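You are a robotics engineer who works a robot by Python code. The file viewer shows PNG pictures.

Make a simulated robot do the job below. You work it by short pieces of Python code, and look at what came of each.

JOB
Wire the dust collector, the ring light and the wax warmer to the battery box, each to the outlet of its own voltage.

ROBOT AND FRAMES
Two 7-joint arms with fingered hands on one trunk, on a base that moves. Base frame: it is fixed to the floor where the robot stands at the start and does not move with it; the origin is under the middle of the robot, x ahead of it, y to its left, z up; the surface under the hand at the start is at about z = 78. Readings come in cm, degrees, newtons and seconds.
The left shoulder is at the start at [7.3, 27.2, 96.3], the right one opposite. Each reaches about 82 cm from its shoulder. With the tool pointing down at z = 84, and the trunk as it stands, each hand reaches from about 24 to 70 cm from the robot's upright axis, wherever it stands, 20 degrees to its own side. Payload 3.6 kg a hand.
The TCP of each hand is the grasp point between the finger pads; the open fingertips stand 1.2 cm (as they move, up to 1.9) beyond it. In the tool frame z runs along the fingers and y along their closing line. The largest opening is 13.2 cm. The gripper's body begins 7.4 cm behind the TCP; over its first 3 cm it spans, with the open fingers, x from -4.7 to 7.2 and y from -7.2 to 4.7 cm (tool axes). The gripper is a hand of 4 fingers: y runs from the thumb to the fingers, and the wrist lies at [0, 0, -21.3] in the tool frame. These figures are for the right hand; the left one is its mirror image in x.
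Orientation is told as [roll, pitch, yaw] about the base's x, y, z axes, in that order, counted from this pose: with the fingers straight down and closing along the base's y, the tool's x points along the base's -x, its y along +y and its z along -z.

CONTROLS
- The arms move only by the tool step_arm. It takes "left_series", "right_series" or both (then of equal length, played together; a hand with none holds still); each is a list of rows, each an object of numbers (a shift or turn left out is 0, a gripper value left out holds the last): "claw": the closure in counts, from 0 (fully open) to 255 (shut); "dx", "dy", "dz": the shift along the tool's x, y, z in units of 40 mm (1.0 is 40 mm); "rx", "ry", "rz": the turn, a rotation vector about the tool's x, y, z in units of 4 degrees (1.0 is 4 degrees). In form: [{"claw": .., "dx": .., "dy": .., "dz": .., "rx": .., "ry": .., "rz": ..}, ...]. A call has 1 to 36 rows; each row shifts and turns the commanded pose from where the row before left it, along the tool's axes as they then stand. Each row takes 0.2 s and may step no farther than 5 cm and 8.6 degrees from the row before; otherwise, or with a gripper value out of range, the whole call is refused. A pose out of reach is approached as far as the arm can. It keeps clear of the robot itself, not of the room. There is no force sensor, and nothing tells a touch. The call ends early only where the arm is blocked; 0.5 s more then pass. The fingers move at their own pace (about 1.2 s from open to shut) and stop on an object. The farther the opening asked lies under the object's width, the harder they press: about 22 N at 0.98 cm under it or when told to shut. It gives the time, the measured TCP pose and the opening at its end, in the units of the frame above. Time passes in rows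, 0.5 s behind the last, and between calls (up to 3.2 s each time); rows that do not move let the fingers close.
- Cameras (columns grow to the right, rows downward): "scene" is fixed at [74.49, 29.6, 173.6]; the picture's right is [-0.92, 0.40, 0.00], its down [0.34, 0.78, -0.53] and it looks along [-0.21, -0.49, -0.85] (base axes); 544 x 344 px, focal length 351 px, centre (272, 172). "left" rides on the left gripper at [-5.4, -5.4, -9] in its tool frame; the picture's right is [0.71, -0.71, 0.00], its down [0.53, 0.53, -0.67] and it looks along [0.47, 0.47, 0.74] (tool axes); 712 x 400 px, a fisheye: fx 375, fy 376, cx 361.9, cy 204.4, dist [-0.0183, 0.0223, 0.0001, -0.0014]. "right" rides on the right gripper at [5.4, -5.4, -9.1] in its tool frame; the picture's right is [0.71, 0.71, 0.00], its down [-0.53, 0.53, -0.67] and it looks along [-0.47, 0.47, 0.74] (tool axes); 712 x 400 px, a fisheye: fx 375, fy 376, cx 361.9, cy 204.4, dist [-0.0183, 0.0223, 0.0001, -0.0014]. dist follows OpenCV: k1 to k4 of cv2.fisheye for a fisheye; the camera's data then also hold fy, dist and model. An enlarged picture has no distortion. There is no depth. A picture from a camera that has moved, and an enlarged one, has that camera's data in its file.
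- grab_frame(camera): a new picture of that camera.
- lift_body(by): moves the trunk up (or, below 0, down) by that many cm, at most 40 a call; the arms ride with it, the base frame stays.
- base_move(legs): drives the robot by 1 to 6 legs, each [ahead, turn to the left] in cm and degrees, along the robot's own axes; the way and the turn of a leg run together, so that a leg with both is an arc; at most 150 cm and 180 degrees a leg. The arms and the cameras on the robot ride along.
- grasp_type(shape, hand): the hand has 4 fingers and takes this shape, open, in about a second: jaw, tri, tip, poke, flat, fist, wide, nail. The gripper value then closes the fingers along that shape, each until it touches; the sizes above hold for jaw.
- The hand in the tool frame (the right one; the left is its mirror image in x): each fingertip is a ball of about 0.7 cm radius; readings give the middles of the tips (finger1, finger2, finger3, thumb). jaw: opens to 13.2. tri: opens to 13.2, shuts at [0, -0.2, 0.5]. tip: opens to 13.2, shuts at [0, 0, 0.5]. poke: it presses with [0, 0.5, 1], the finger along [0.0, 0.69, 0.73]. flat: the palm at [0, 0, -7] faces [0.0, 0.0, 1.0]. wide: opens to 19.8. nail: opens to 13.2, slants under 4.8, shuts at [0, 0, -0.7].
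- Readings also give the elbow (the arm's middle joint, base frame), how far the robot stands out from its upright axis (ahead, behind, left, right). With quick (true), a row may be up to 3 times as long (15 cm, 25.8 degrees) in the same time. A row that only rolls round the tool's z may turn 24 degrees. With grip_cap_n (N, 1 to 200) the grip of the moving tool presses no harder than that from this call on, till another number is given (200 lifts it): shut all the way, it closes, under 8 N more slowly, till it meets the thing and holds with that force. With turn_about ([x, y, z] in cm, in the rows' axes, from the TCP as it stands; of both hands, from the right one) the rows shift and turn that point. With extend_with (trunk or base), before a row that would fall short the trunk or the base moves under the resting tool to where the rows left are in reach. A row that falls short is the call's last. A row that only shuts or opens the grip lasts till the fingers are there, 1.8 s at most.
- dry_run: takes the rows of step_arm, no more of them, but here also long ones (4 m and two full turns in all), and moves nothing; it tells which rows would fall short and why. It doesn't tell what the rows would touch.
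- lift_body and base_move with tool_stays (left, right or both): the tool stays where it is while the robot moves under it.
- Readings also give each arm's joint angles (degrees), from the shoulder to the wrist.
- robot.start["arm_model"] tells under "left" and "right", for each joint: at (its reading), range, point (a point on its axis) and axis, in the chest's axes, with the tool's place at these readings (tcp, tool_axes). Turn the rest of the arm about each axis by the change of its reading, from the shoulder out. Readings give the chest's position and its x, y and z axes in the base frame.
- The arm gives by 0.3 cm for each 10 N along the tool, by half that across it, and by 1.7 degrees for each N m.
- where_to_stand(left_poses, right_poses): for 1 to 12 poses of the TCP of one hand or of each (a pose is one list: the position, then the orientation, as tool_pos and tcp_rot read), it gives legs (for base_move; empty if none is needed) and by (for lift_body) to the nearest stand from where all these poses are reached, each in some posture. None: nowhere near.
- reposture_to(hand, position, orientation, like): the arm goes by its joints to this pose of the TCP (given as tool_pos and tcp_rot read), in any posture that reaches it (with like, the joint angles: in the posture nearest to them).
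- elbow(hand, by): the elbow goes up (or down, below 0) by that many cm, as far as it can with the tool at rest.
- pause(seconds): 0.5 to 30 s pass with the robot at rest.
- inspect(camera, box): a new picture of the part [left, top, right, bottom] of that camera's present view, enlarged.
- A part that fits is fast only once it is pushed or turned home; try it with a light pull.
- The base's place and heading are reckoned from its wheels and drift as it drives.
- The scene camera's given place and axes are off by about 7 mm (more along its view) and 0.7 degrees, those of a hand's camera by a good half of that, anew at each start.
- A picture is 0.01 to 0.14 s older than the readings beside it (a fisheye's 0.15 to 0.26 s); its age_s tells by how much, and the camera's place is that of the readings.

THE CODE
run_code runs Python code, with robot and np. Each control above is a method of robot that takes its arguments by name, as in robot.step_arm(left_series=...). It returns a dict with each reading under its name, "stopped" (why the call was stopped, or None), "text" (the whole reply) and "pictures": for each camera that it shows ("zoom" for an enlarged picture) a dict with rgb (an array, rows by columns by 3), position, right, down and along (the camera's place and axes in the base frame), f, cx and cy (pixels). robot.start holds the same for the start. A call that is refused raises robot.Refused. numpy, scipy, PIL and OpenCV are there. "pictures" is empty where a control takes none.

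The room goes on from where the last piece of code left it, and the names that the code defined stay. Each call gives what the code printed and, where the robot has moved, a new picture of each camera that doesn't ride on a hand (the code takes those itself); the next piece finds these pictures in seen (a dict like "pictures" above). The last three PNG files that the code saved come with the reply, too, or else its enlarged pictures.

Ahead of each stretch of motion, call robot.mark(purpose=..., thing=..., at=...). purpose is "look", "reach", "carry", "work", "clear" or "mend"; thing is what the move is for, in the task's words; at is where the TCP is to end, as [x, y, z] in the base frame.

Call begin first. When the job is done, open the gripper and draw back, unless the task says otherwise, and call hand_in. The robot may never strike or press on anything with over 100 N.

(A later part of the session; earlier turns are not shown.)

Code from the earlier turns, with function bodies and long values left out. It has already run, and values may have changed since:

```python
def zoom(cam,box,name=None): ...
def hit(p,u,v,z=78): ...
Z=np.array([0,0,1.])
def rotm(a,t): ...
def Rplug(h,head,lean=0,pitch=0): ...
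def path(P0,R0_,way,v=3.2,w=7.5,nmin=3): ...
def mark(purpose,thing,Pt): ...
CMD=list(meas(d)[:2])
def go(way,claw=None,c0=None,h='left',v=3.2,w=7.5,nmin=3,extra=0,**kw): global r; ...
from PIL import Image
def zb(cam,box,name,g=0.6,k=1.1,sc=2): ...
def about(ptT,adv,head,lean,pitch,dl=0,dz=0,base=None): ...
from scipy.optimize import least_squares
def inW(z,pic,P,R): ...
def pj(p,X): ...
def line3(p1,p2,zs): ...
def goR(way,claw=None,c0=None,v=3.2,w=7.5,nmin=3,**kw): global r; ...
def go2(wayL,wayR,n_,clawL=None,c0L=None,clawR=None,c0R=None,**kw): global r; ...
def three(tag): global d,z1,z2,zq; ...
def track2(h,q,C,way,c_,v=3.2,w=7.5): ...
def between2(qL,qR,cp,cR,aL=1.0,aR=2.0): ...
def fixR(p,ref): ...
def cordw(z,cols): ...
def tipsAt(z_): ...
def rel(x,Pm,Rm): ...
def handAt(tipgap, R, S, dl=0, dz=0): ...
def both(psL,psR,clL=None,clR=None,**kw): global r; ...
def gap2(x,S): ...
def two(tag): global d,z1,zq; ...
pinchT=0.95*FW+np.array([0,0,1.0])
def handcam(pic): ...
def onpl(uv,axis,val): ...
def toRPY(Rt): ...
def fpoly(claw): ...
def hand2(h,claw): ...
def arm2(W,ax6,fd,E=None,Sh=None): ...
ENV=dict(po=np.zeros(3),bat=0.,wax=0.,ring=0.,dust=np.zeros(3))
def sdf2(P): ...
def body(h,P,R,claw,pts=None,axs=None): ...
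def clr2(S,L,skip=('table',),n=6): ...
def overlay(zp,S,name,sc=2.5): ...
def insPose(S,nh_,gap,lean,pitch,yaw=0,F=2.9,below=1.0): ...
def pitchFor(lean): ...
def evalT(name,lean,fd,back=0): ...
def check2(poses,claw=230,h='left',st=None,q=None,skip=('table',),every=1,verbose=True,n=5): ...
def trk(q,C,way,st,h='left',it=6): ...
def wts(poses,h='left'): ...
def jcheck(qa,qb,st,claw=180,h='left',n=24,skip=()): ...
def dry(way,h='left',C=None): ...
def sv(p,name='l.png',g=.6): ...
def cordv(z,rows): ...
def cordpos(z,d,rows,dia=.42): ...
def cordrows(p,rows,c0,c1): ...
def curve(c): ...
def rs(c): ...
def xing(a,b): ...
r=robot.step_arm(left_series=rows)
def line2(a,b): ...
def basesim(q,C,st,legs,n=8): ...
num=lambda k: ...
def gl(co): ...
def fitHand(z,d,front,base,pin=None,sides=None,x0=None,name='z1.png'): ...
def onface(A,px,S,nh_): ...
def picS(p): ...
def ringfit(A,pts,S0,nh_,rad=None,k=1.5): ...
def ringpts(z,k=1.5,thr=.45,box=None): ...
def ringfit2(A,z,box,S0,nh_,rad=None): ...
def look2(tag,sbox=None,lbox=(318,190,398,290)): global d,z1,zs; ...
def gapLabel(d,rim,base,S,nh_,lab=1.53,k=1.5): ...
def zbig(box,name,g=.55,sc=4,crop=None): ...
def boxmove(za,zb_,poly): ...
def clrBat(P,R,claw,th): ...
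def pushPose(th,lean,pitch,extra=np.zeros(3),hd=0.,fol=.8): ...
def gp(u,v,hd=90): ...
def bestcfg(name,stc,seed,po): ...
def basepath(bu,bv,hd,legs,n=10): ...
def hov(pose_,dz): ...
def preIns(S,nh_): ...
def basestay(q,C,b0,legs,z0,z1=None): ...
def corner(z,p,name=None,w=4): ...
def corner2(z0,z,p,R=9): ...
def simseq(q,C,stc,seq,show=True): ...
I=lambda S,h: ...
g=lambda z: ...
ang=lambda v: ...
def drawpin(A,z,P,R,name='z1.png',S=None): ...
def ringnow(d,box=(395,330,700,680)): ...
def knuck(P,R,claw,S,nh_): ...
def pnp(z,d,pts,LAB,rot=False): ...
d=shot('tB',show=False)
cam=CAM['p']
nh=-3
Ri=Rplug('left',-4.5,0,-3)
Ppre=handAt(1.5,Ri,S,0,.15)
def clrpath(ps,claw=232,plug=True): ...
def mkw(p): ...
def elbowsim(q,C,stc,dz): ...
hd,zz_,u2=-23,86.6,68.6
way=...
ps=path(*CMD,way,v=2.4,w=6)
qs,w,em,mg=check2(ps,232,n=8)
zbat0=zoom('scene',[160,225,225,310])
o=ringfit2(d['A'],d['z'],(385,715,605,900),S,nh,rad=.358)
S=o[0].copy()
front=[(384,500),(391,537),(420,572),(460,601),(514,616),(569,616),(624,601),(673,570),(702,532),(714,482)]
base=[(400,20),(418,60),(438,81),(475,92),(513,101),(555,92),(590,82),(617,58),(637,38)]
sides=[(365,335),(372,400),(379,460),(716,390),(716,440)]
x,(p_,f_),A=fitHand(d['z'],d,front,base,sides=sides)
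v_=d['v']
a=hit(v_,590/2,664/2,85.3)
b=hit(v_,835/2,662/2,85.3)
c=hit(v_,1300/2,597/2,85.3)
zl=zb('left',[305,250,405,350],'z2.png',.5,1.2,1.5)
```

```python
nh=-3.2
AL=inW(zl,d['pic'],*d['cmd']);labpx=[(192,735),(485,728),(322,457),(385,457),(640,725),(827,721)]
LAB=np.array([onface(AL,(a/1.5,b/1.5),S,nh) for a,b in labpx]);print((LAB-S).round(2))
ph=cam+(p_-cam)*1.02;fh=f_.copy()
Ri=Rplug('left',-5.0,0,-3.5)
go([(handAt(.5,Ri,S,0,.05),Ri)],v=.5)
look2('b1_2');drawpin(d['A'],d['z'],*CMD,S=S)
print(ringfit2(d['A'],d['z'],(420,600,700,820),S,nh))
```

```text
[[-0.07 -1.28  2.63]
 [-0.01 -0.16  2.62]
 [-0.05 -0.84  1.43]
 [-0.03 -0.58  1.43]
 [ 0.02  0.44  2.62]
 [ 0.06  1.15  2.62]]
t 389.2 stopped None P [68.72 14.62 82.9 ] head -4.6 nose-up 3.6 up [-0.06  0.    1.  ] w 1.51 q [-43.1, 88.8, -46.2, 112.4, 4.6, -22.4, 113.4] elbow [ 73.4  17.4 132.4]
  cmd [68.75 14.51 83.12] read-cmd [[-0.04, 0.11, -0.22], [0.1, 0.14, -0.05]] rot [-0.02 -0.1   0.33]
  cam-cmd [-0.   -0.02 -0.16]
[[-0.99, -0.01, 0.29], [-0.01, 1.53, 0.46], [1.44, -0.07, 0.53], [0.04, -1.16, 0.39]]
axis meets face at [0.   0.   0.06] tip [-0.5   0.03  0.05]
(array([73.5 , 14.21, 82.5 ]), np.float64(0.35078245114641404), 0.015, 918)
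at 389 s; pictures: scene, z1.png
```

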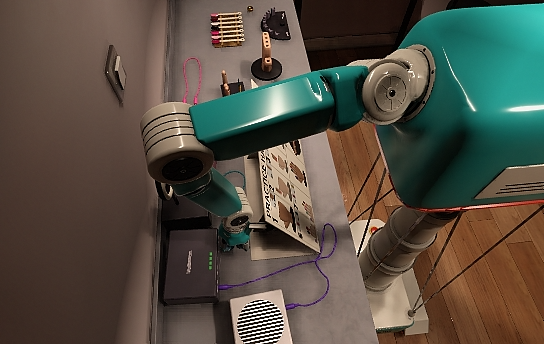

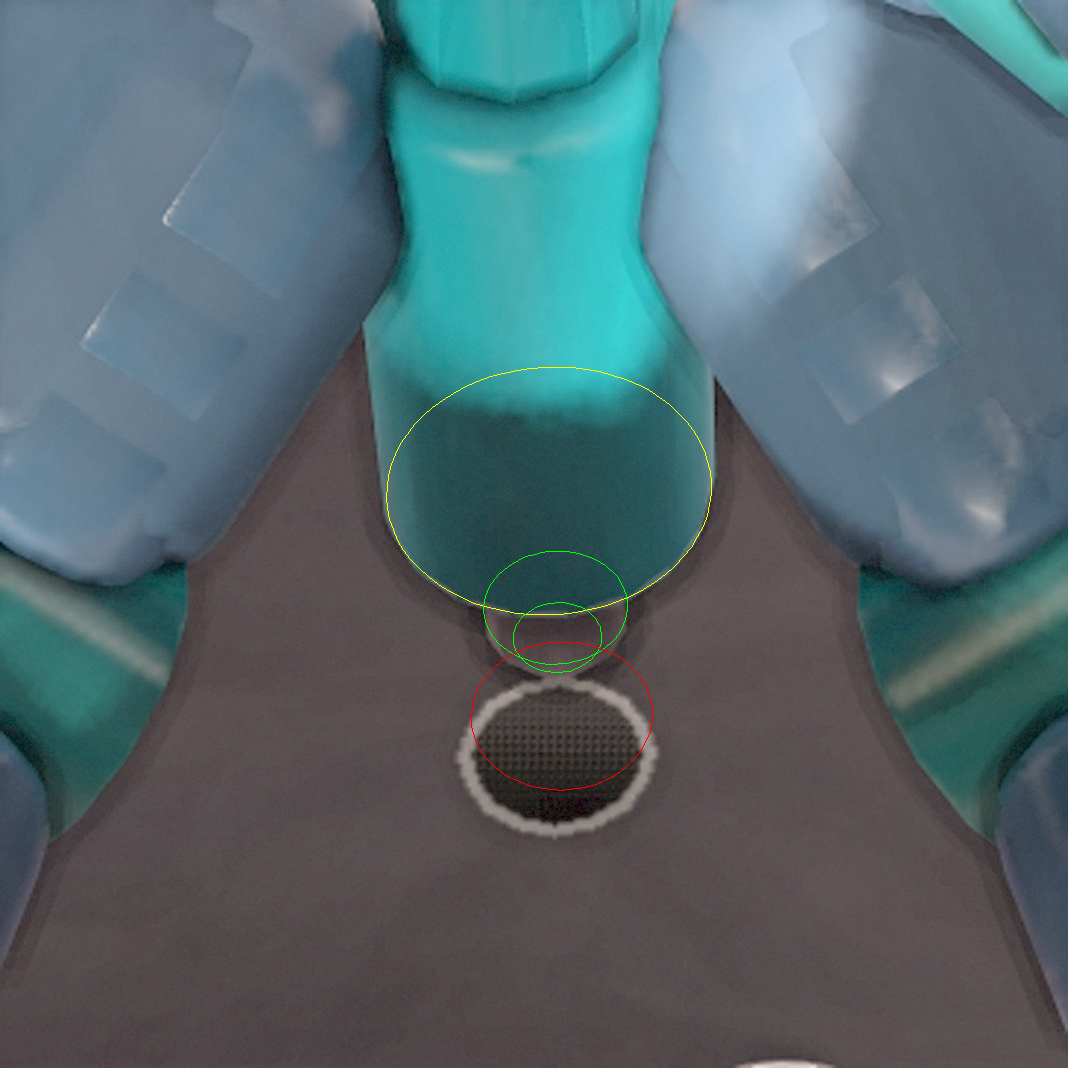

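```python
mark('work','teal plug into the 5 V outlet',handAt(-.885,Ri,S))
go([(handAt(.3,Ri,S,-.02,.2),Ri),(handAt(-.35,Ri,S,-.02,.2),Ri)],v=.3)
look2('b1_3');drawpin(d['A'],d['z'],*CMD,S=S)
```

```text
t 390.9 stopped None P [69.48 14.49 83.13] head -4.8 nose-up 3.4 up [-0.06  0.01  1.  ] w 1.5 q [-43.2, 89.7, -46.0, 111.5, 5.1, -20.6, 113.5] elbow [ 73.6  17.5 133.1]
  cmd [69.6  14.44 83.27] read-cmd [[-0.13, 0.05, -0.14], [-0.01, 0.06, 0.03]] rot [-0.17  0.11  0.23]
  cam-cmd [-0.04 -0.03 -0.16]
[[-0.99, -0.01, 0.29], [0.02, 1.42, 0.54], [1.35, -0.02, 0.46], [0.02, -1.01, 0.34]]
axis meets face at [-0.   -0.02  0.19] tip [ 0.35 -0.04  0.2 ]
at 391 s; pictures: scene, z1.png
```

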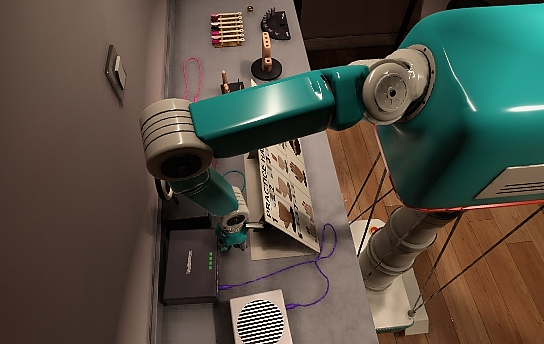

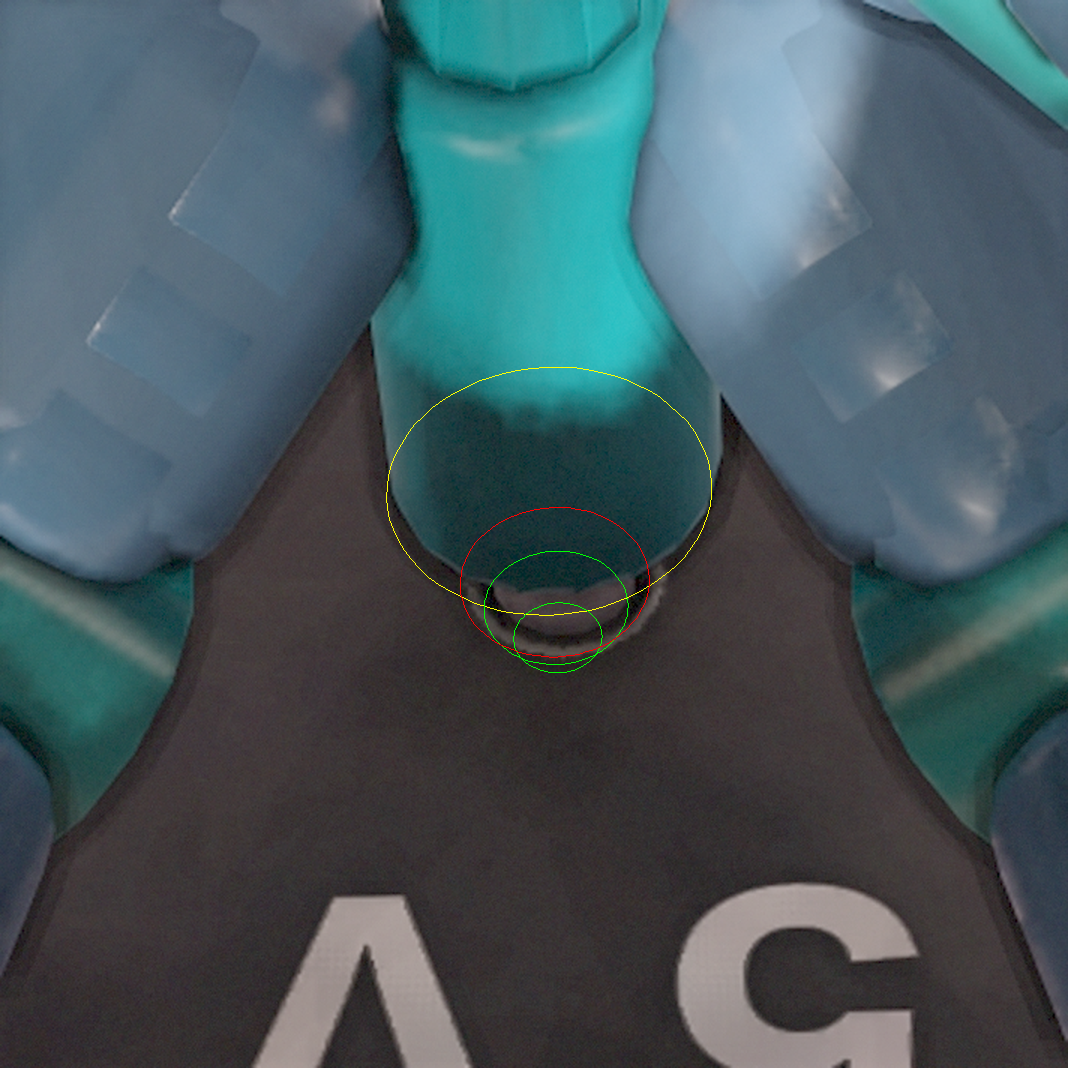

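```python
go([about(pinchT,.8,-5,0,-5,dl=0,dz=.03)],v=.25)
look2('b1_4');Pm,Rm,_=d['meas'];print(Pm.round(2),r['chest position'],knuck(Pm,Rm,232,S,nh))
```

```text
t 392.2 stopped None P [69.82 14.49 83.05] head -4.9 nose-up 4.2 up [-0.07  0.01  1.  ] w 1.46 q [-43.9, 89.4, -45.2, 111.1, 4.3, -20.8, 113.8] elbow [ 73.6  17.3 133. ]
  cmd [70.38 14.4  83.27] read-cmd [[-0.56, 0.09, -0.22], [-0.53, 0.09, -0.11]] rot [-0.32  0.9   0.11]
  cam-cmd [-0.57  0.1  -0.05]
[[-0.99, -0.01, 0.29], [0.02, 1.42, 0.54], [1.35, -0.02, 0.46], [0.02, -1.01, 0.34]]
[69.82 14.49 83.14] [17.3, 7.04, 131.9] (0.5, [73.19, 16.61, 85.87], np.str_('knuck'))
at 392 s; pictures: scene, z1.png
```

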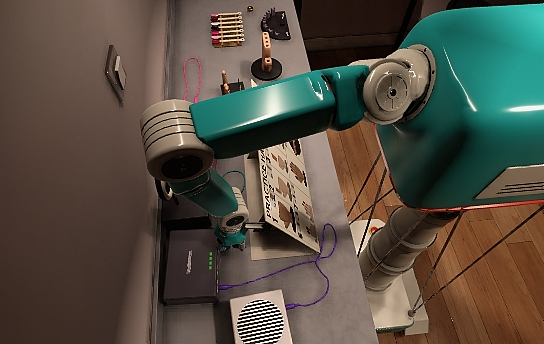

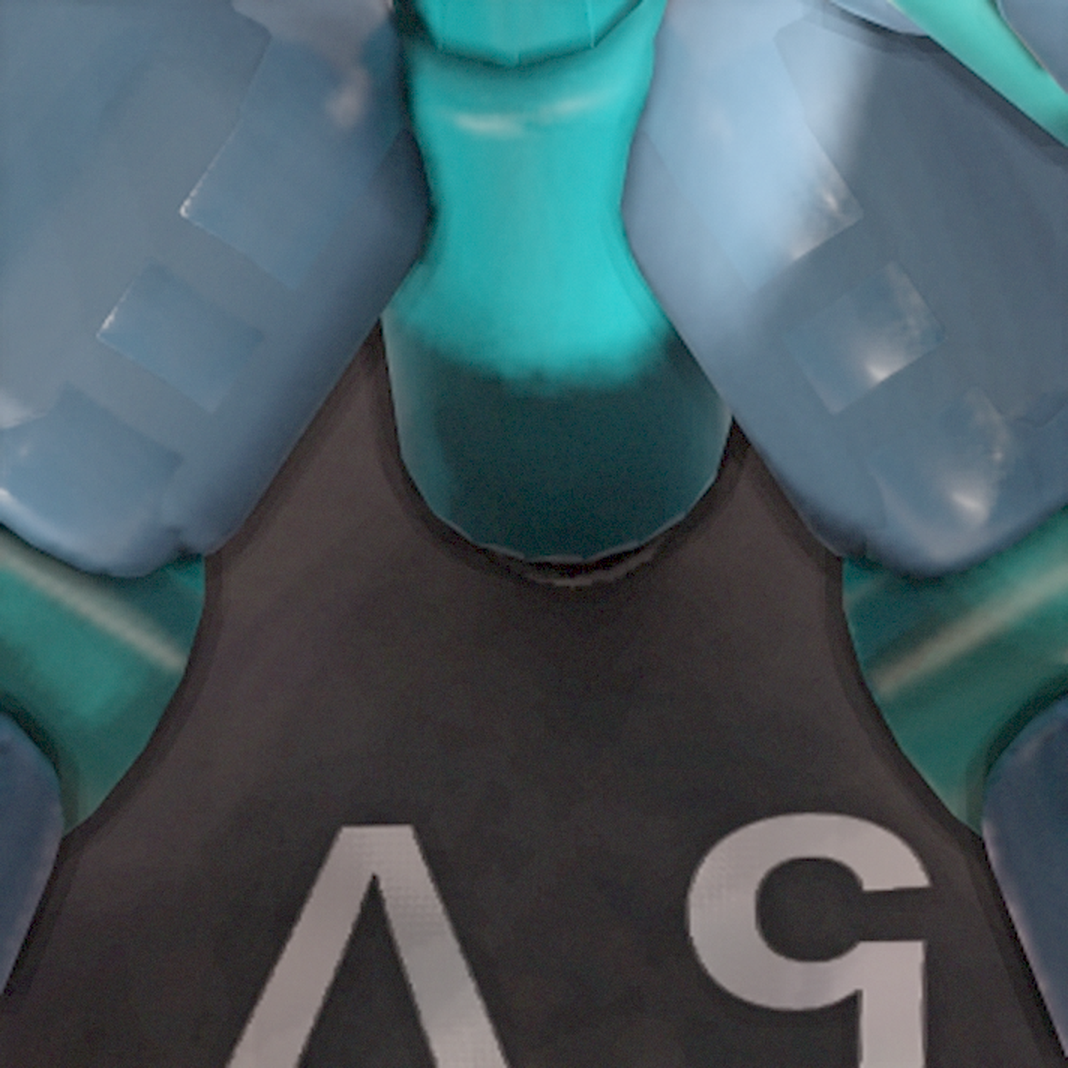

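```python
go([about(pinchT,.85,-5,0,-7,dl=.05,dz=.05)],v=.25)
look2('b1_5');Pm,Rm,_=d['meas'];print(Pm.round(2),r['chest position'],knuck(Pm,Rm,232,S,nh))
```

```text
t 393.7 stopped None P [70.73 14.41 83.05] head -4.7 nose-up 6.6 up [-0.11  0.01  0.99] w 1.43 q [-44.4, 89.0, -44.3, 111.0, 3.4, -23.1, 114.3] elbow [ 73.3  17.7 132.5]
  cmd [71.2  14.4  83.28] read-cmd [[-0.47, 0.01, -0.23], [-0.52, -0.02, -0.1]] rot [-0.23  0.53  0.24]
  cam-cmd [-0.41 -0.18 -0.1 ]
[[-0.99, -0.01, 0.29], [-0.01, 1.28, 0.49], [1.32, -0.05, 0.47], [0.02, -1.01, 0.34]]
[70.73 14.34 83.14] [17.29, 7.03, 131.91] (-0.02, [72.97, 16.5, 85.62], np.str_('fing'))
at 394 s; pictures: scene, z1.png
```

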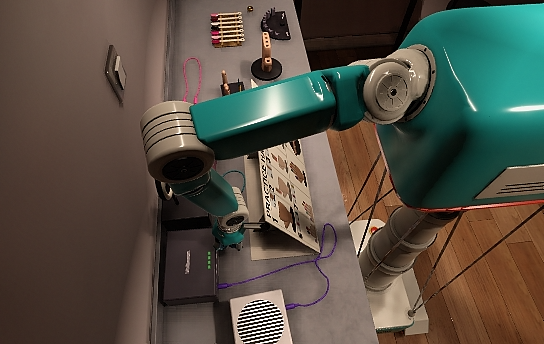

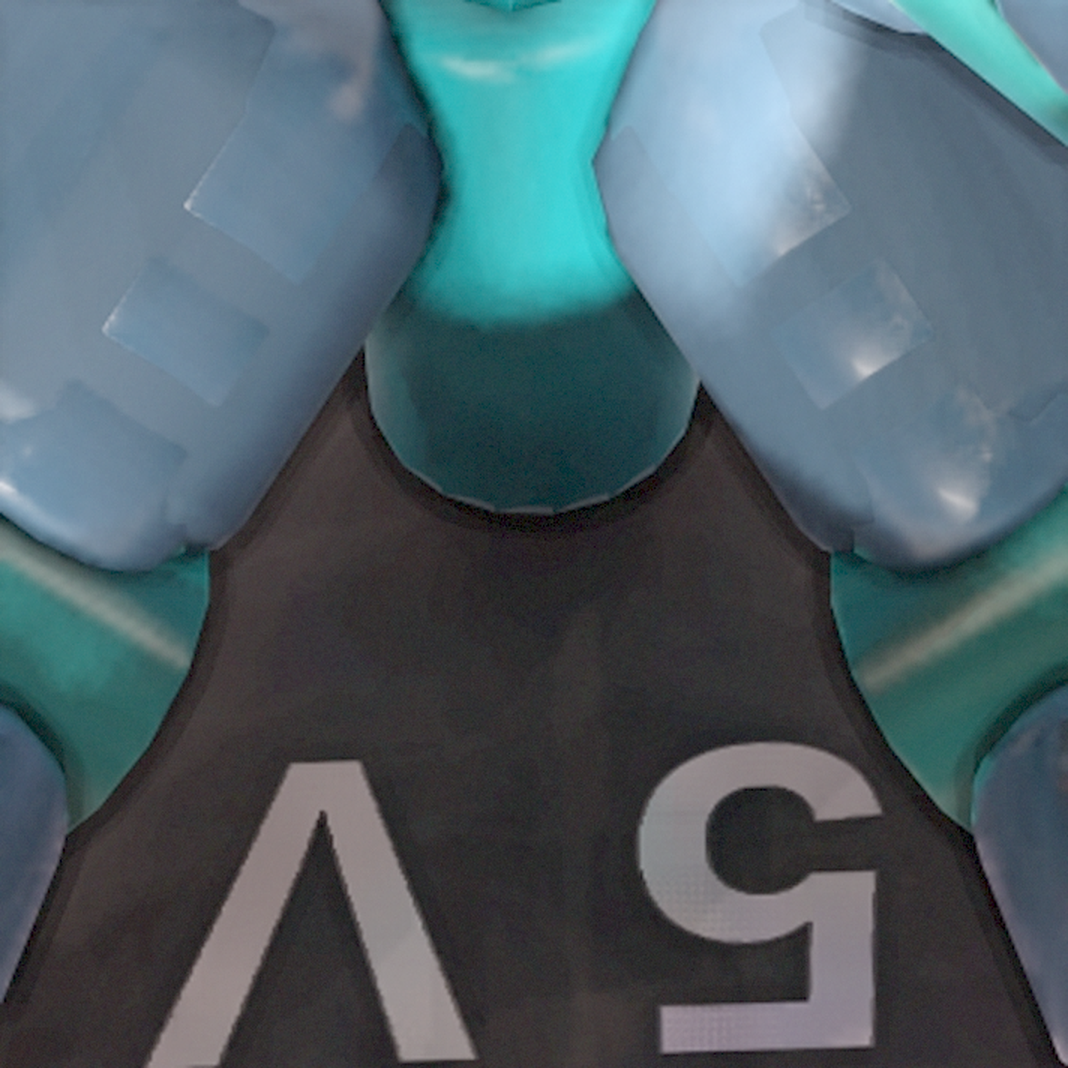

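```python
zbat1=zb('scene',[160,225,225,310],'z3.png',.5,1.2,2)
Image.fromarray(np.hstack([np.clip((z_['rgb']/255.)**.5*255*1.2,0,255).astype(np.uint8) for z_ in (zbat0,zbat1)])).save('z3.png');print(zbat0['rgb'].shape)
def pnp2(z,d,pts,LAB0,S0,nh0):
    """where the socket is now, from the label's corners (hand pose as measured)"""
    Pm,Rm,_=d['meas'];A=inW(z,d['pic'],Pm,Rm);ok=[i for i,p in enumerate(pts) if p is not None];Q=np.array([pts[i] for i in ok])
    def X(t): return (LAB0[ok]-S0)@rotm(Z,np.radians(t[2])).T+S0+[t[0],t[1],t[3]]
    s=least_squares(lambda t:np.r_[(pj(A,X(t))*1.5-Q).ravel(),t[3]*40],[0,0,0,0]);t=s.x
    print('socket',(S0+[t[0],t[1],t[3]]).round(2),'nh',round(nh0+t[2],1),'res',s.fun.round(0));return S0+[t[0],t[1],t[3]],nh0+t[2]
S0_,nh0_=S.copy(),nh
Sn,nhn=pnp2(d['z'],d,[None,(477,1059),(289,763),(361,761),(662,1054),(874,1046)],LAB,S0_,nh0_)
gapLabel(d,(533,513),(533,757),Sn,nhn,lab=1.43)
```

```text
(344, 544, 3)
socket [74.13 14.07 82.2 ] nh -0.5 res [ 1.  3.  0. -1.  1. -1. -4.  0.  2. -1. -2.]
rim-label 1.053 tan 0.73 gap 0.30 label z 83.65 hand [70.73 14.34 83.14]
at 394 s; pictures: z3.png
```

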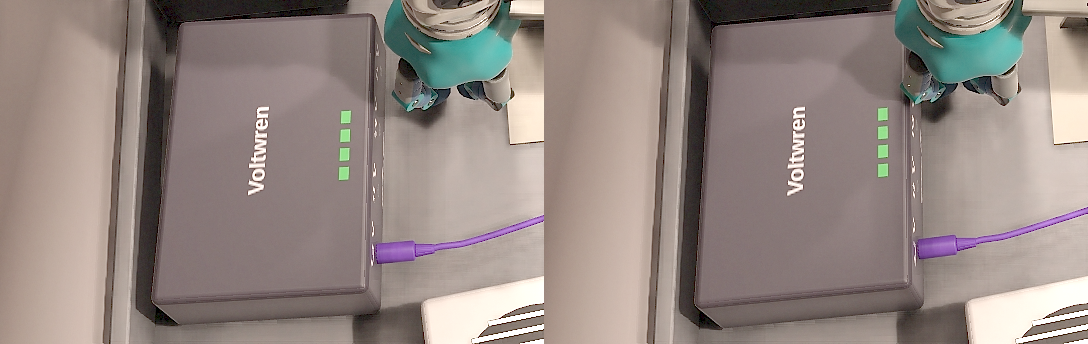

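```python
nh=0.0
go([about(pinchT,.05,-1,0,-7.5,dl=-.24,dz=-.06),],v=.15,w=1.5)
go([about(pinchT,.4,-.5,0,-8,dl=-.03,dz=0)],v=.4,nmin=1)
look2('b1_6');Pm,Rm,_=d['meas'];print(Pm.round(2),r['chest position'])
```

```text
t 395.0 stopped None P [70.83 14.13 83.08] head -1.0 nose-up 6.9 up [-0.12  0.01  0.99] w 1.43 q [-44.3, 88.7, -43.6, 111.0, 5.3, -24.0, 116.0] elbow [ 73.6  17.6 132.8]
  cmd [71.24 14.09 83.21] read-cmd [[-0.41, 0.04, -0.13], [-0.38, -0.03, -0.11]] rot [-0.52  0.61 -0.1 ]
t 395.8 stopped None P [71.06 14.13 83.04] head -0.4 nose-up 7.4 up [-0.13  0.01  0.99] w 1.43 q [-43.8, 88.8, -43.9, 111.0, 6.4, -24.6, 115.9] elbow [ 73.6  17.5 132.8]
  cmd [71.63 14.05 83.2 ] read-cmd [[-0.56, 0.08, -0.16], [-0.6, -0.02, -0.08]] rot [-0.28  0.61  0.13]
  cam-cmd [-0.51 -0.12 -0.07]
[[-1.01, 0.0, 0.33], [-0.01, 1.28, 0.49], [1.32, -0.05, 0.47], [0.02, -1.01, 0.34]]
[71.07 14.03 83.1 ] [17.28, 7.02, 131.91]
at 396 s; pictures: scene, z1.png
```

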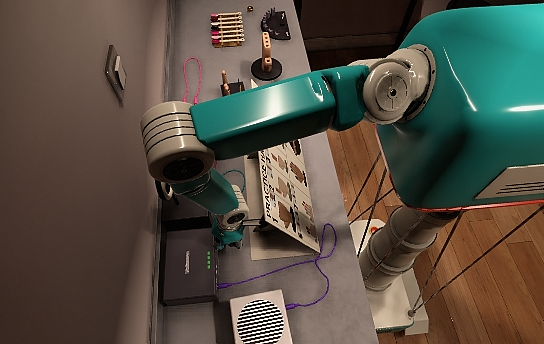

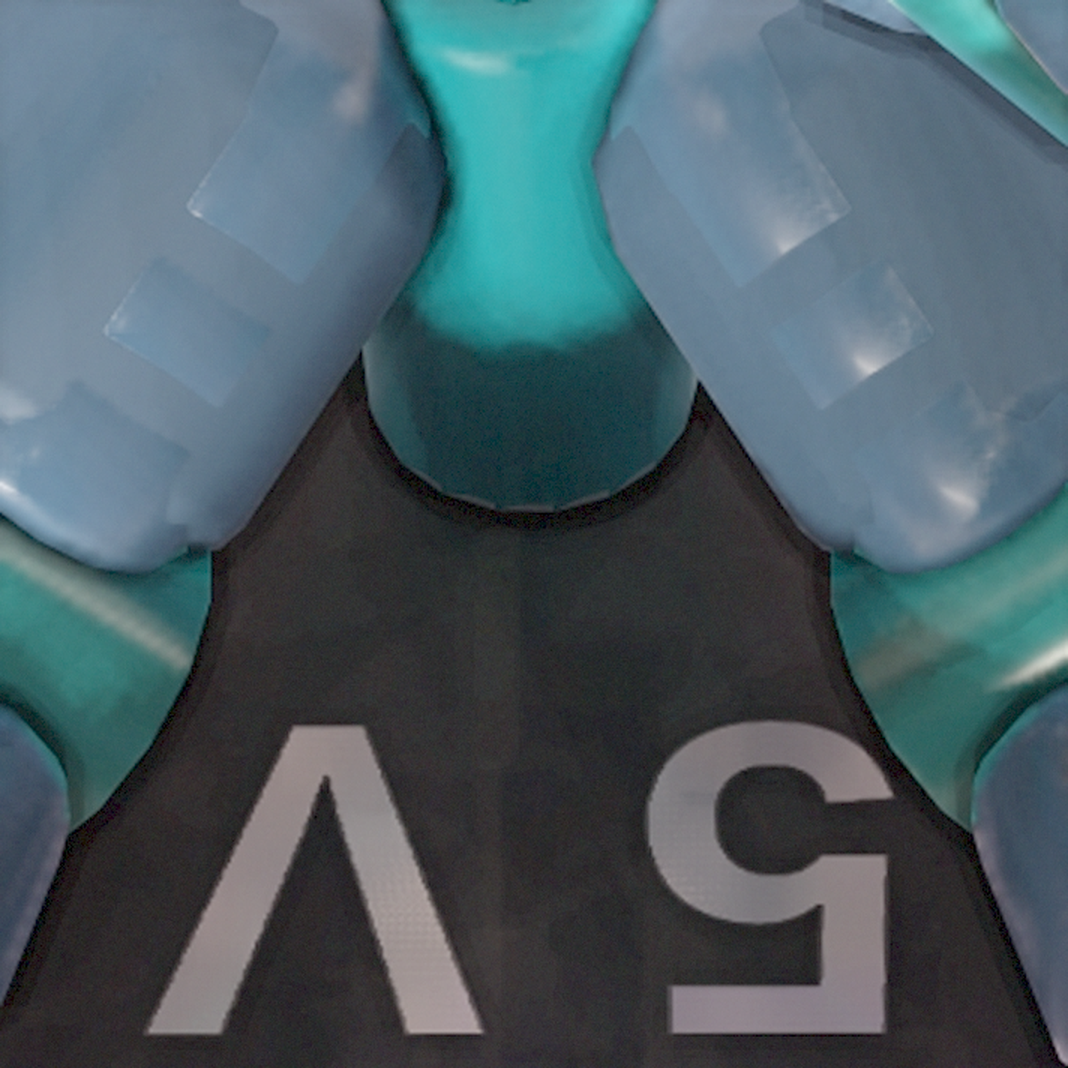

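```python
Sn,nhn=pnp2(d['z'],d,[(144,1034),(486,1034),(290,726),(363,726),(669,1033),(884,1033)],LAB,S0_,nh0_)
gapLabel(d,(532,511),(532,726),Sn,nhn,lab=1.43);print(knuck(Pm,Rm,232,Sn,nhn))
```

```text
socket [74.34 14.05 82.19] nh -0.6 res [-2.  3. -1.  0.  3. -2.  4. -1. -3.  1.  0. -0. -3.]
rim-label 0.913 tan 0.71 gap 0.12 label z 83.63 hand [71.07 14.03 83.1 ]
(0.49, [74.1, 16.4, 86.01], np.str_('knuck'))
at 396 s; pictures: none, as the robot has not moved
```

```python
go([about(pinchT,.45,-.3,0,-8.3,dl=-.02,dz=.03)],v=.45,nmin=1)
look2('b1_7');Pm,Rm,_=d['meas'];print(Pm.round(2),r['chest position'])
```

```text
t 396.8 stopped None P [71.44 13.91 83.18] head -0.2 nose-up 8.1 up [-0.14  0.01  0.99] w 1.42 q [-44.3, 88.7, -43.2, 110.6, 5.7, -24.8, 116.4] elbow [ 73.4  17.6 132.6]
  cmd [72.07 14.03 83.23] read-cmd [[-0.63, -0.12, -0.05], [-0.57, -0.12, -0.06]] rot [-0.51  0.17  0.02]
  cam-cmd [-0.56 -0.13  0.  ]
[[-1.01, 0.0, 0.33], [-0.01, 1.28, 0.49], [1.32, -0.05, 0.47], [0.02, -1.01, 0.34]]
[71.49 13.91 83.19] [17.25, 7.0, 131.91]
at 397 s; pictures: scene, z1.png
```

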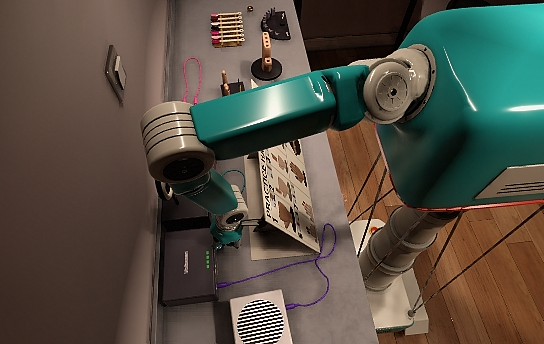

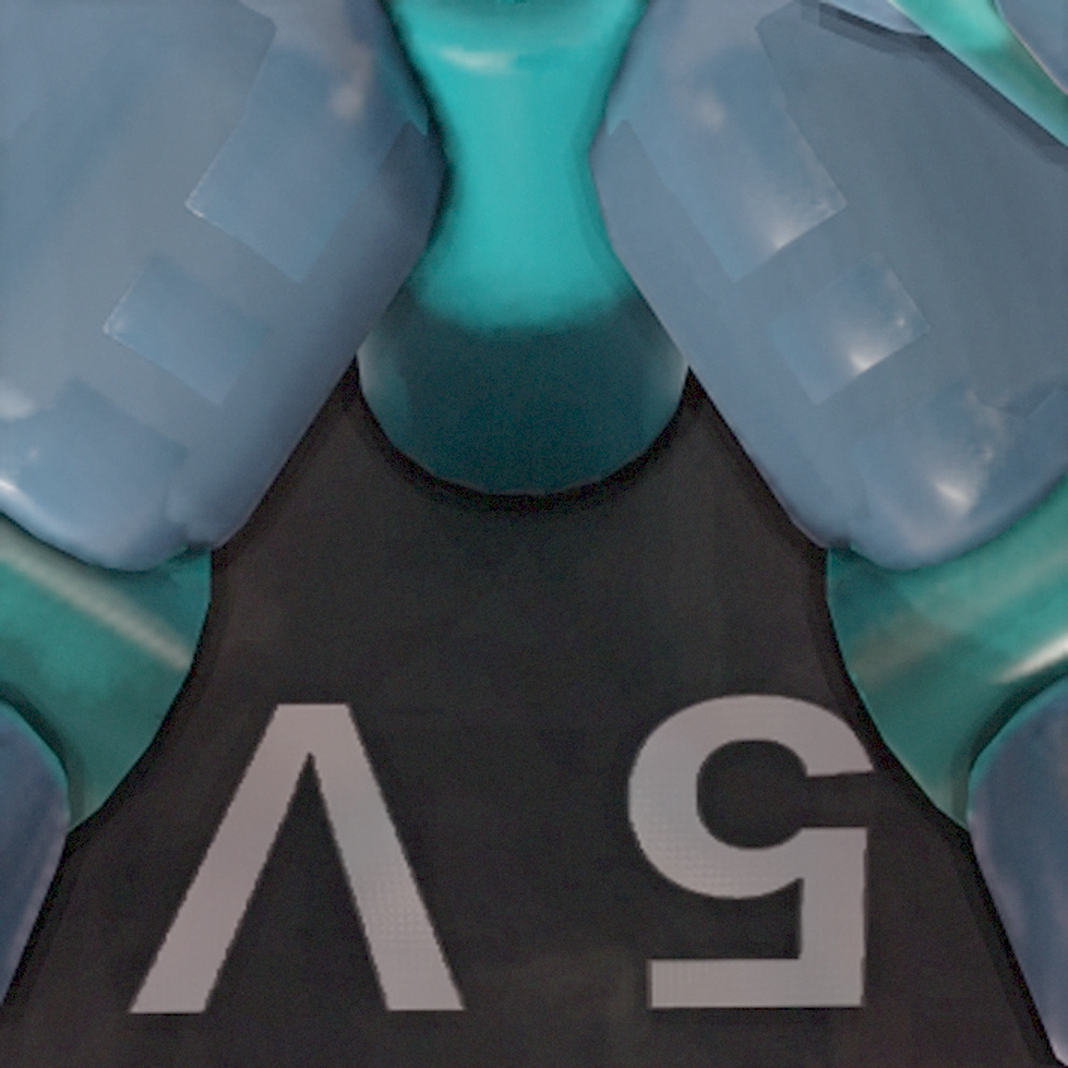

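```python
Sn,nhn=pnp2(d['z'],d,[(129,1013),(465,1009),(275,704),(348,704),(651,1007),(863,1005)],LAB,S0_,nh0_)
gapLabel(d,(525,495),(525,702),Sn,nhn,lab=1.43);print(knuck(Pm,Rm,232,Sn,nhn))
zh=zb('left',[318,140,398,260],'z2.png',g=0.5,k=1.2,sc=1.5)
zbig([200,230,230,250],'z3.png',sc=3,crop=(100,40,444,304));
```

```text
socket [74.77 13.87 82.22] nh 1.1 res [-3.  2.  1.  1.  3. -2.  3. -1. -5.  1.  1. -0. -1.]
rim-label 0.879 tan 0.70 gap 0.07 label z 83.66 hand [71.49 13.91 83.19]
(0.57, [73.48, 16.24, 85.73], np.str_('fing'))
at 397 s; pictures: z2.png, z3.png
```

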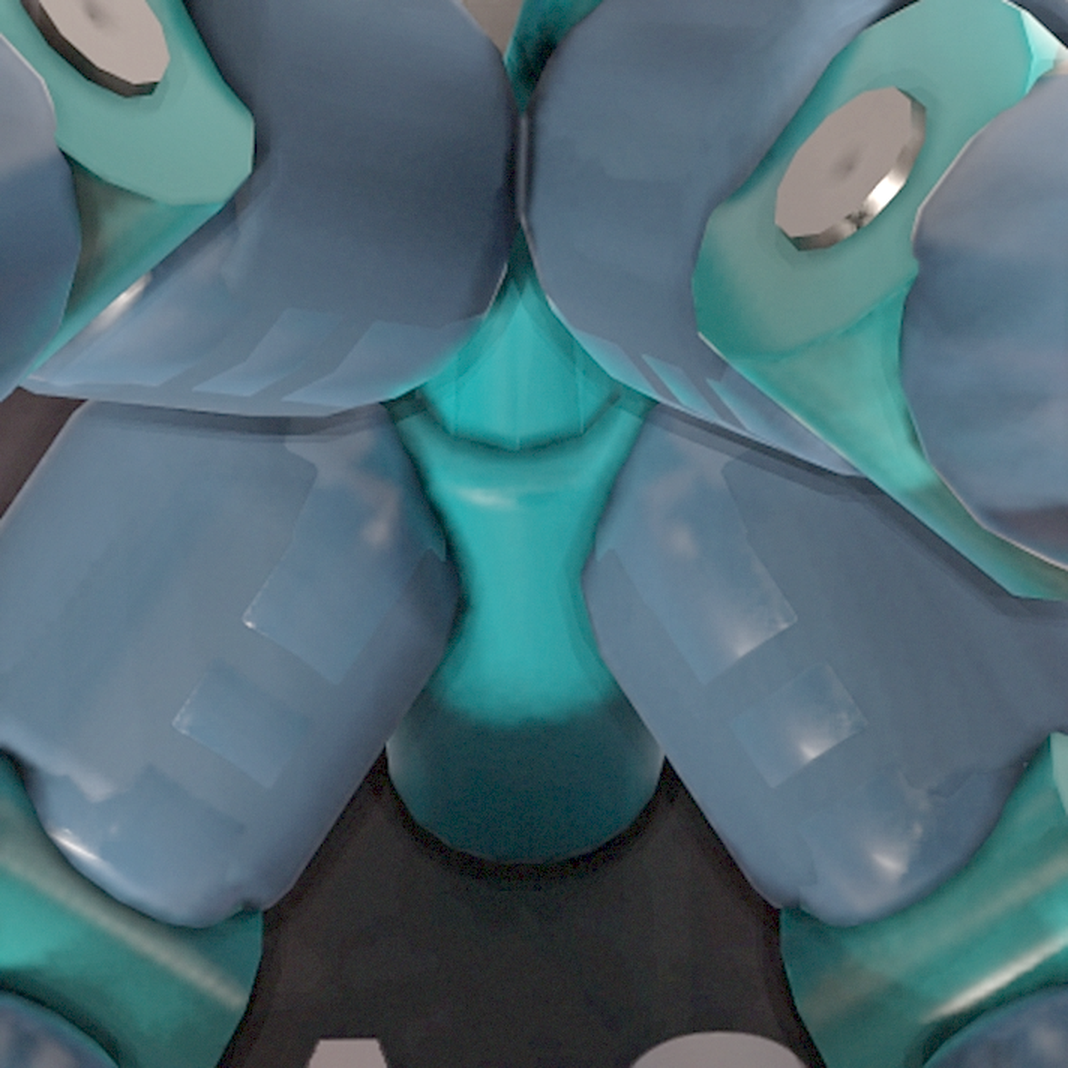

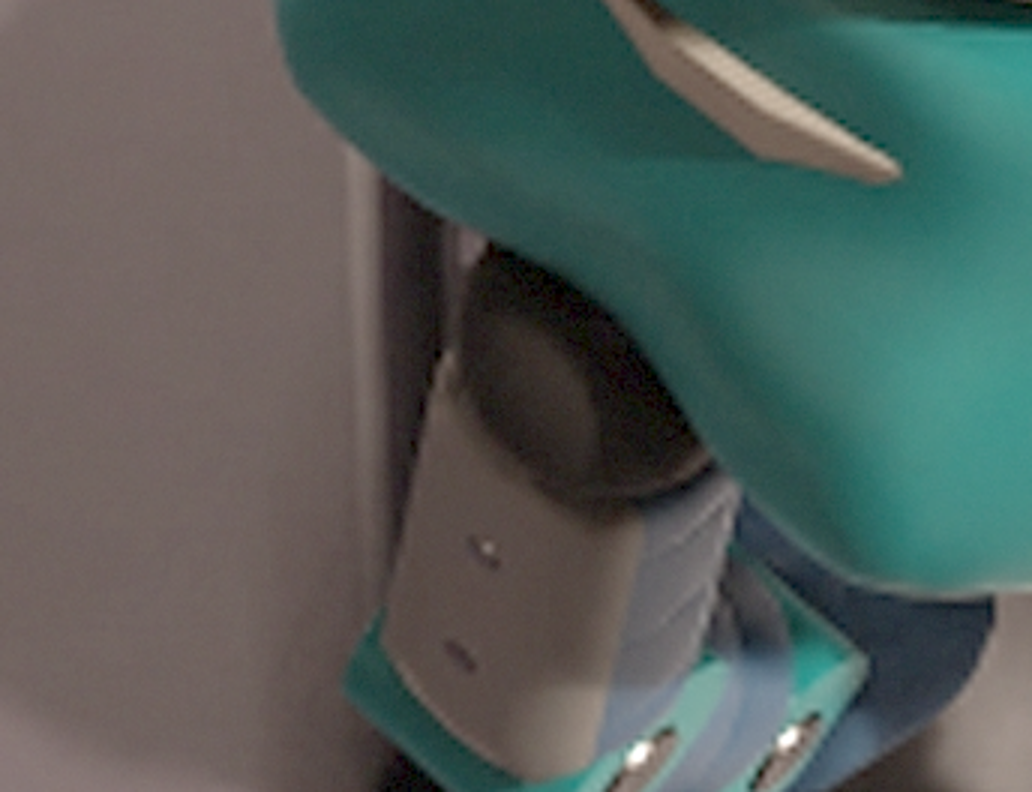

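```python
nh=1.0;Rr_=Rplug('left',1.0,0,-6)
go([(np.array([71.55,13.92,83.22]),Rplug('left',0.5,0,-8))],v=.5,nmin=1)
go([(CMD[0]+[-.05,0,0],CMD[1])],claw=214,c0=222,nmin=2)
go([(np.array([70.9,13.82,83.17]),Rr_),(np.array([70.45,13.78,82.75]),Rr_)],v=.5)
look2('b1_8');Pm,Rm,_=d['meas'];print(Pm.round(2))
zl8=zb('left',[305,230,405,330],'z2.png',.5,1.2,1.5)
zbig([200,230,230,250],'z3.png',sc=3,crop=(100,80,444,344));
```

```text
t 397.8 stopped None P [71.42 13.87 83.16] head 0.4 nose-up 7.8 up [-0.14  0.    0.99] w 1.38 q [-43.7, 89.0, -43.7, 110.8, 7.2, -24.9, 116.1] elbow [ 73.6  17.4 132.3]
  cmd [71.55 13.92 83.22] read-cmd [[-0.13, -0.05, -0.06], [-0.08, -0.01, -0.06]] rot [-0.1   0.13 -0.07]
t 399.3 stopped None P [71.36 13.83 83.16] head 0.8 nose-up 8.0 up [-0.14 -0.    0.99] w 2.06 q [-43.7, 88.8, -43.7, 111.0, 7.2, -25.4, 116.2] elbow [ 73.5  17.8 132.4]
  cmd [71.5  13.92 83.22] read-cmd [[-0.14, -0.09, -0.06], [-0.17, 0.05, -0.09]] rot [-0.07 -0.01  0.25]
t 400.6 stopped None P [70.4  13.89 82.57] head 0.9 nose-up 6.1 up [-0.11  0.    0.99] w 2.0 q [-42.4, 88.2, -44.8, 110.5, 8.8, -23.7, 114.8] elbow [ 73.8  17.9 132. ]
  cmd [70.45 13.78 82.75] read-cmd [[-0.05, 0.11, -0.18], [0.1, 0.04, 0.04]] rot [-0.25 -0.04 -0.11]
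  cam-cmd [ 0.07  0.09 -0.19]
[[-1.69, -0.03, 0.46], [0.02, 1.79, 0.53], [1.71, 0.01, 0.61], [-0.01, -1.7, 0.51]]
[70.49 13.86 82.64]
at 401 s; pictures: scene, z1.png, z2.png, z3.png
```

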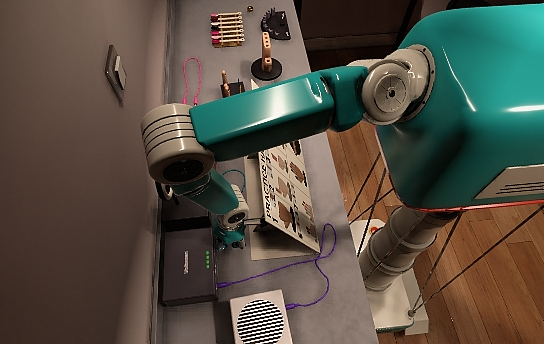

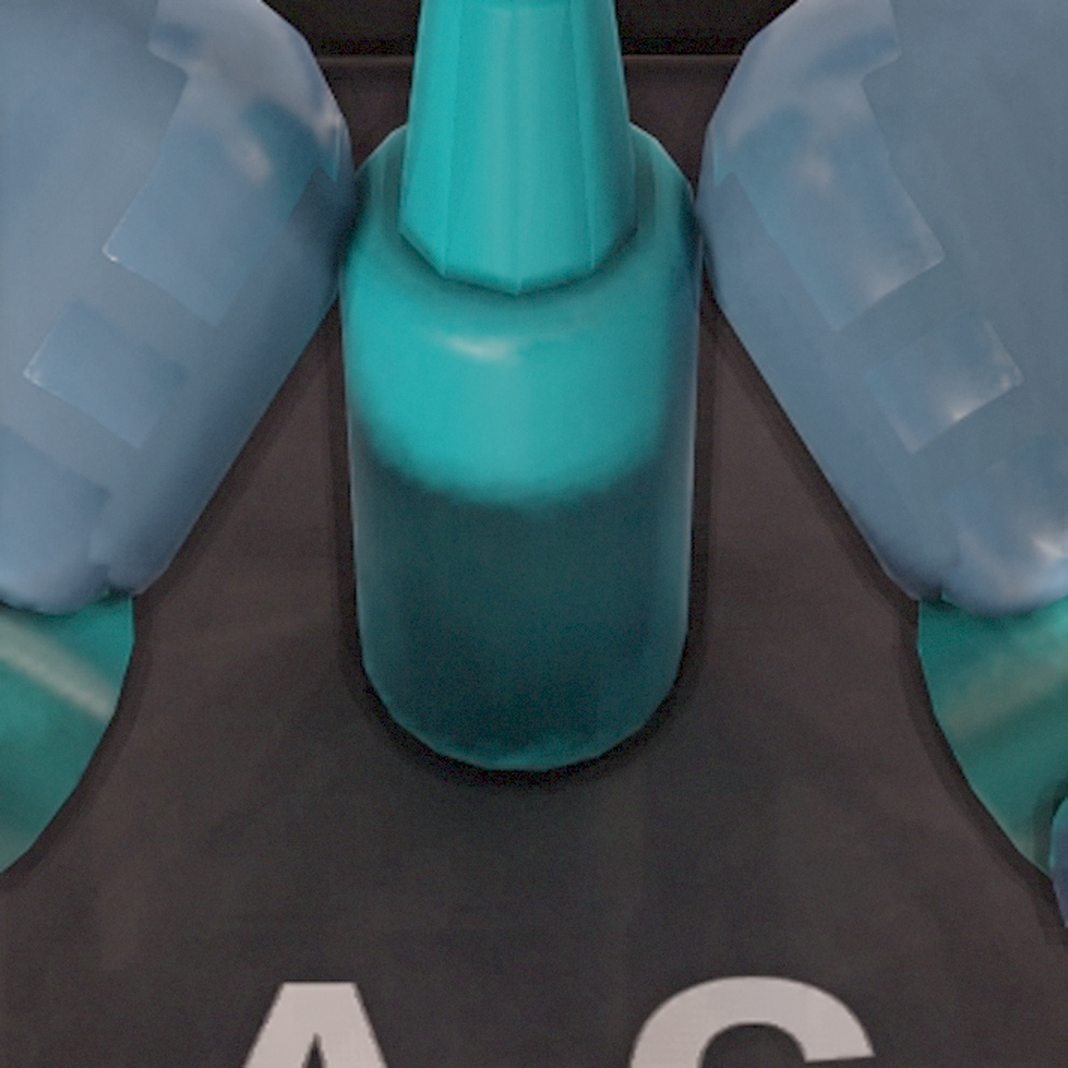

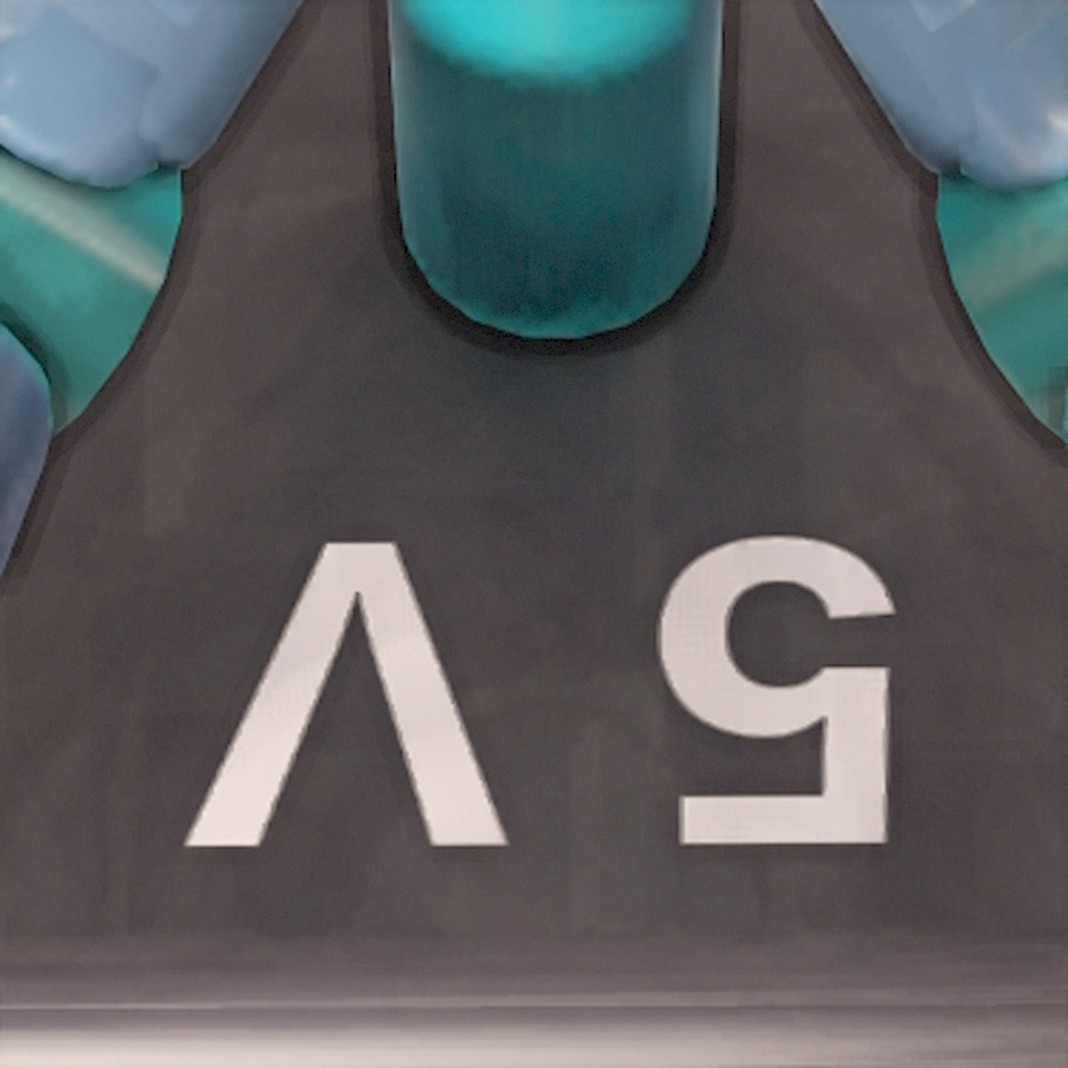

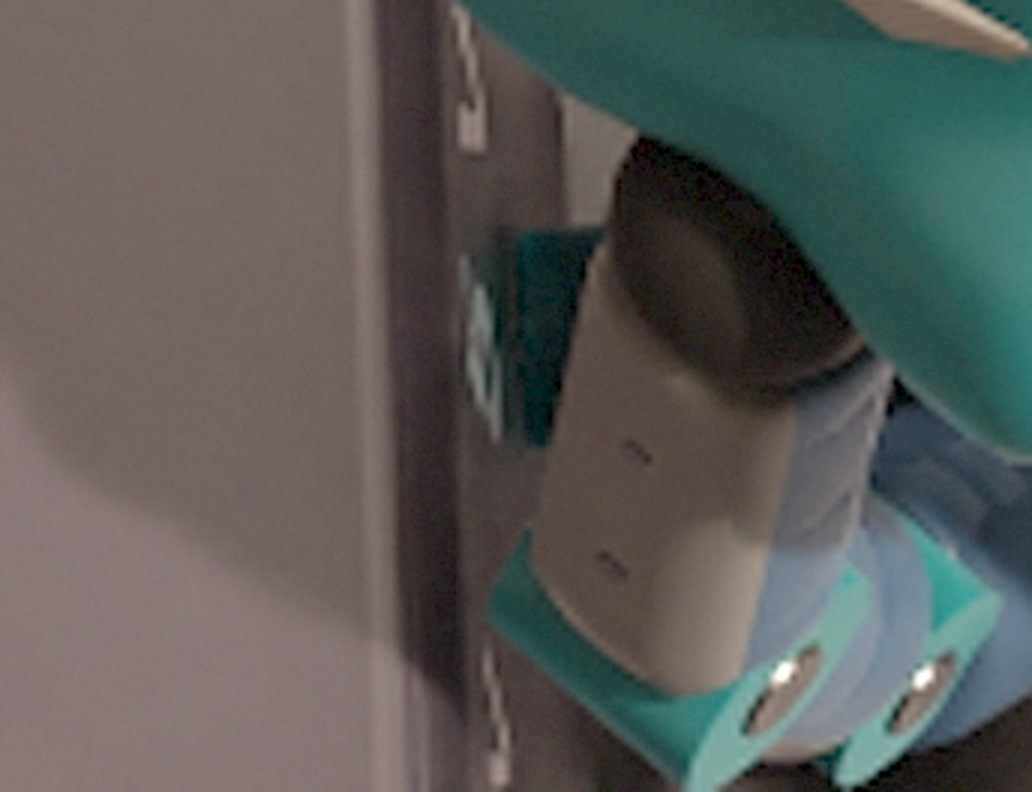

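```python
Sn,nhn=pnp2(zl8,d,[(184,846),(510,846),(326,542),(395,542),(679,843),(887,843)],LAB,S0_,nh0_)
gapLabel(d,(525,770),(525,982),Sn,nhn,lab=1.43)
go([(CMD[0]+[0,-.03,0],CMD[1])],claw=240,c0=240,nmin=3,grip_cap_n=10)
print(r['left_fingertips'])
go([(np.array([71.65,13.78,82.9]),Rplug('left',1.3,0,-6.3))],v=1.2,nmin=1)
look2('b1_9');Pm,Rm,_=d['meas'];print(Pm.round(2),r['chest position'])
zl8=zb('left',[305,230,405,330],'z2.png',.5,1.2,1.5)
```

```text
socket [74.58 13.92 82.2 ] nh 0.8 res [-1.  2. -2. -1.  1. -1.  2. -0.  1.  1. -0. -0. -2.]
rim-label 0.884 tan 0.65 gap 0.08 label z 83.63 hand [70.49 13.86 82.64]
t 402.1 stopped None P [70.55 13.75 82.64] head 0.9 nose-up 5.9 up [-0.1  -0.    0.99] w 0.93 q [-42.3, 88.2, -44.9, 110.5, 8.8, -23.7, 114.8] elbow [ 73.8  17.9 132. ]
  cmd [70.45 13.75 82.75] read-cmd [[0.1, 0.0, -0.11], [0.07, 0.05, 0.04]] rot [-0.14  0.08 -0.11]
[[-0.81, 0.05, 0.36], [-0.02, 1.13, 0.51], [1.01, -0.05, 0.48], [0.05, -1.11, 0.45]]
t 403.4 stopped None P [71.35 13.72 82.76] head 1.4 nose-up 5.7 up [-0.1   0.01  0.99] w 0.73 q [-42.5, 88.9, -44.6, 109.2, 9.5, -21.4, 115.0] elbow [ 73.5  17.2 132.4]
  cmd [71.65 13.78 82.9 ] read-cmd [[-0.3, -0.06, -0.14], [-0.39, -0.09, 0.01]] rot [-0.57  0.66  0.07]
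  cam-cmd [-0.37 -0.17 -0.11]
[[-1.04, 0.05, 0.52], [0.01, 1.22, 0.69], [1.04, 0.02, 0.52], [0.07, -1.22, 0.69]]
[71.3  13.67 82.82] [17.31, 7.03, 132.04]
at 403 s; pictures: scene, z1.png, z2.png
```

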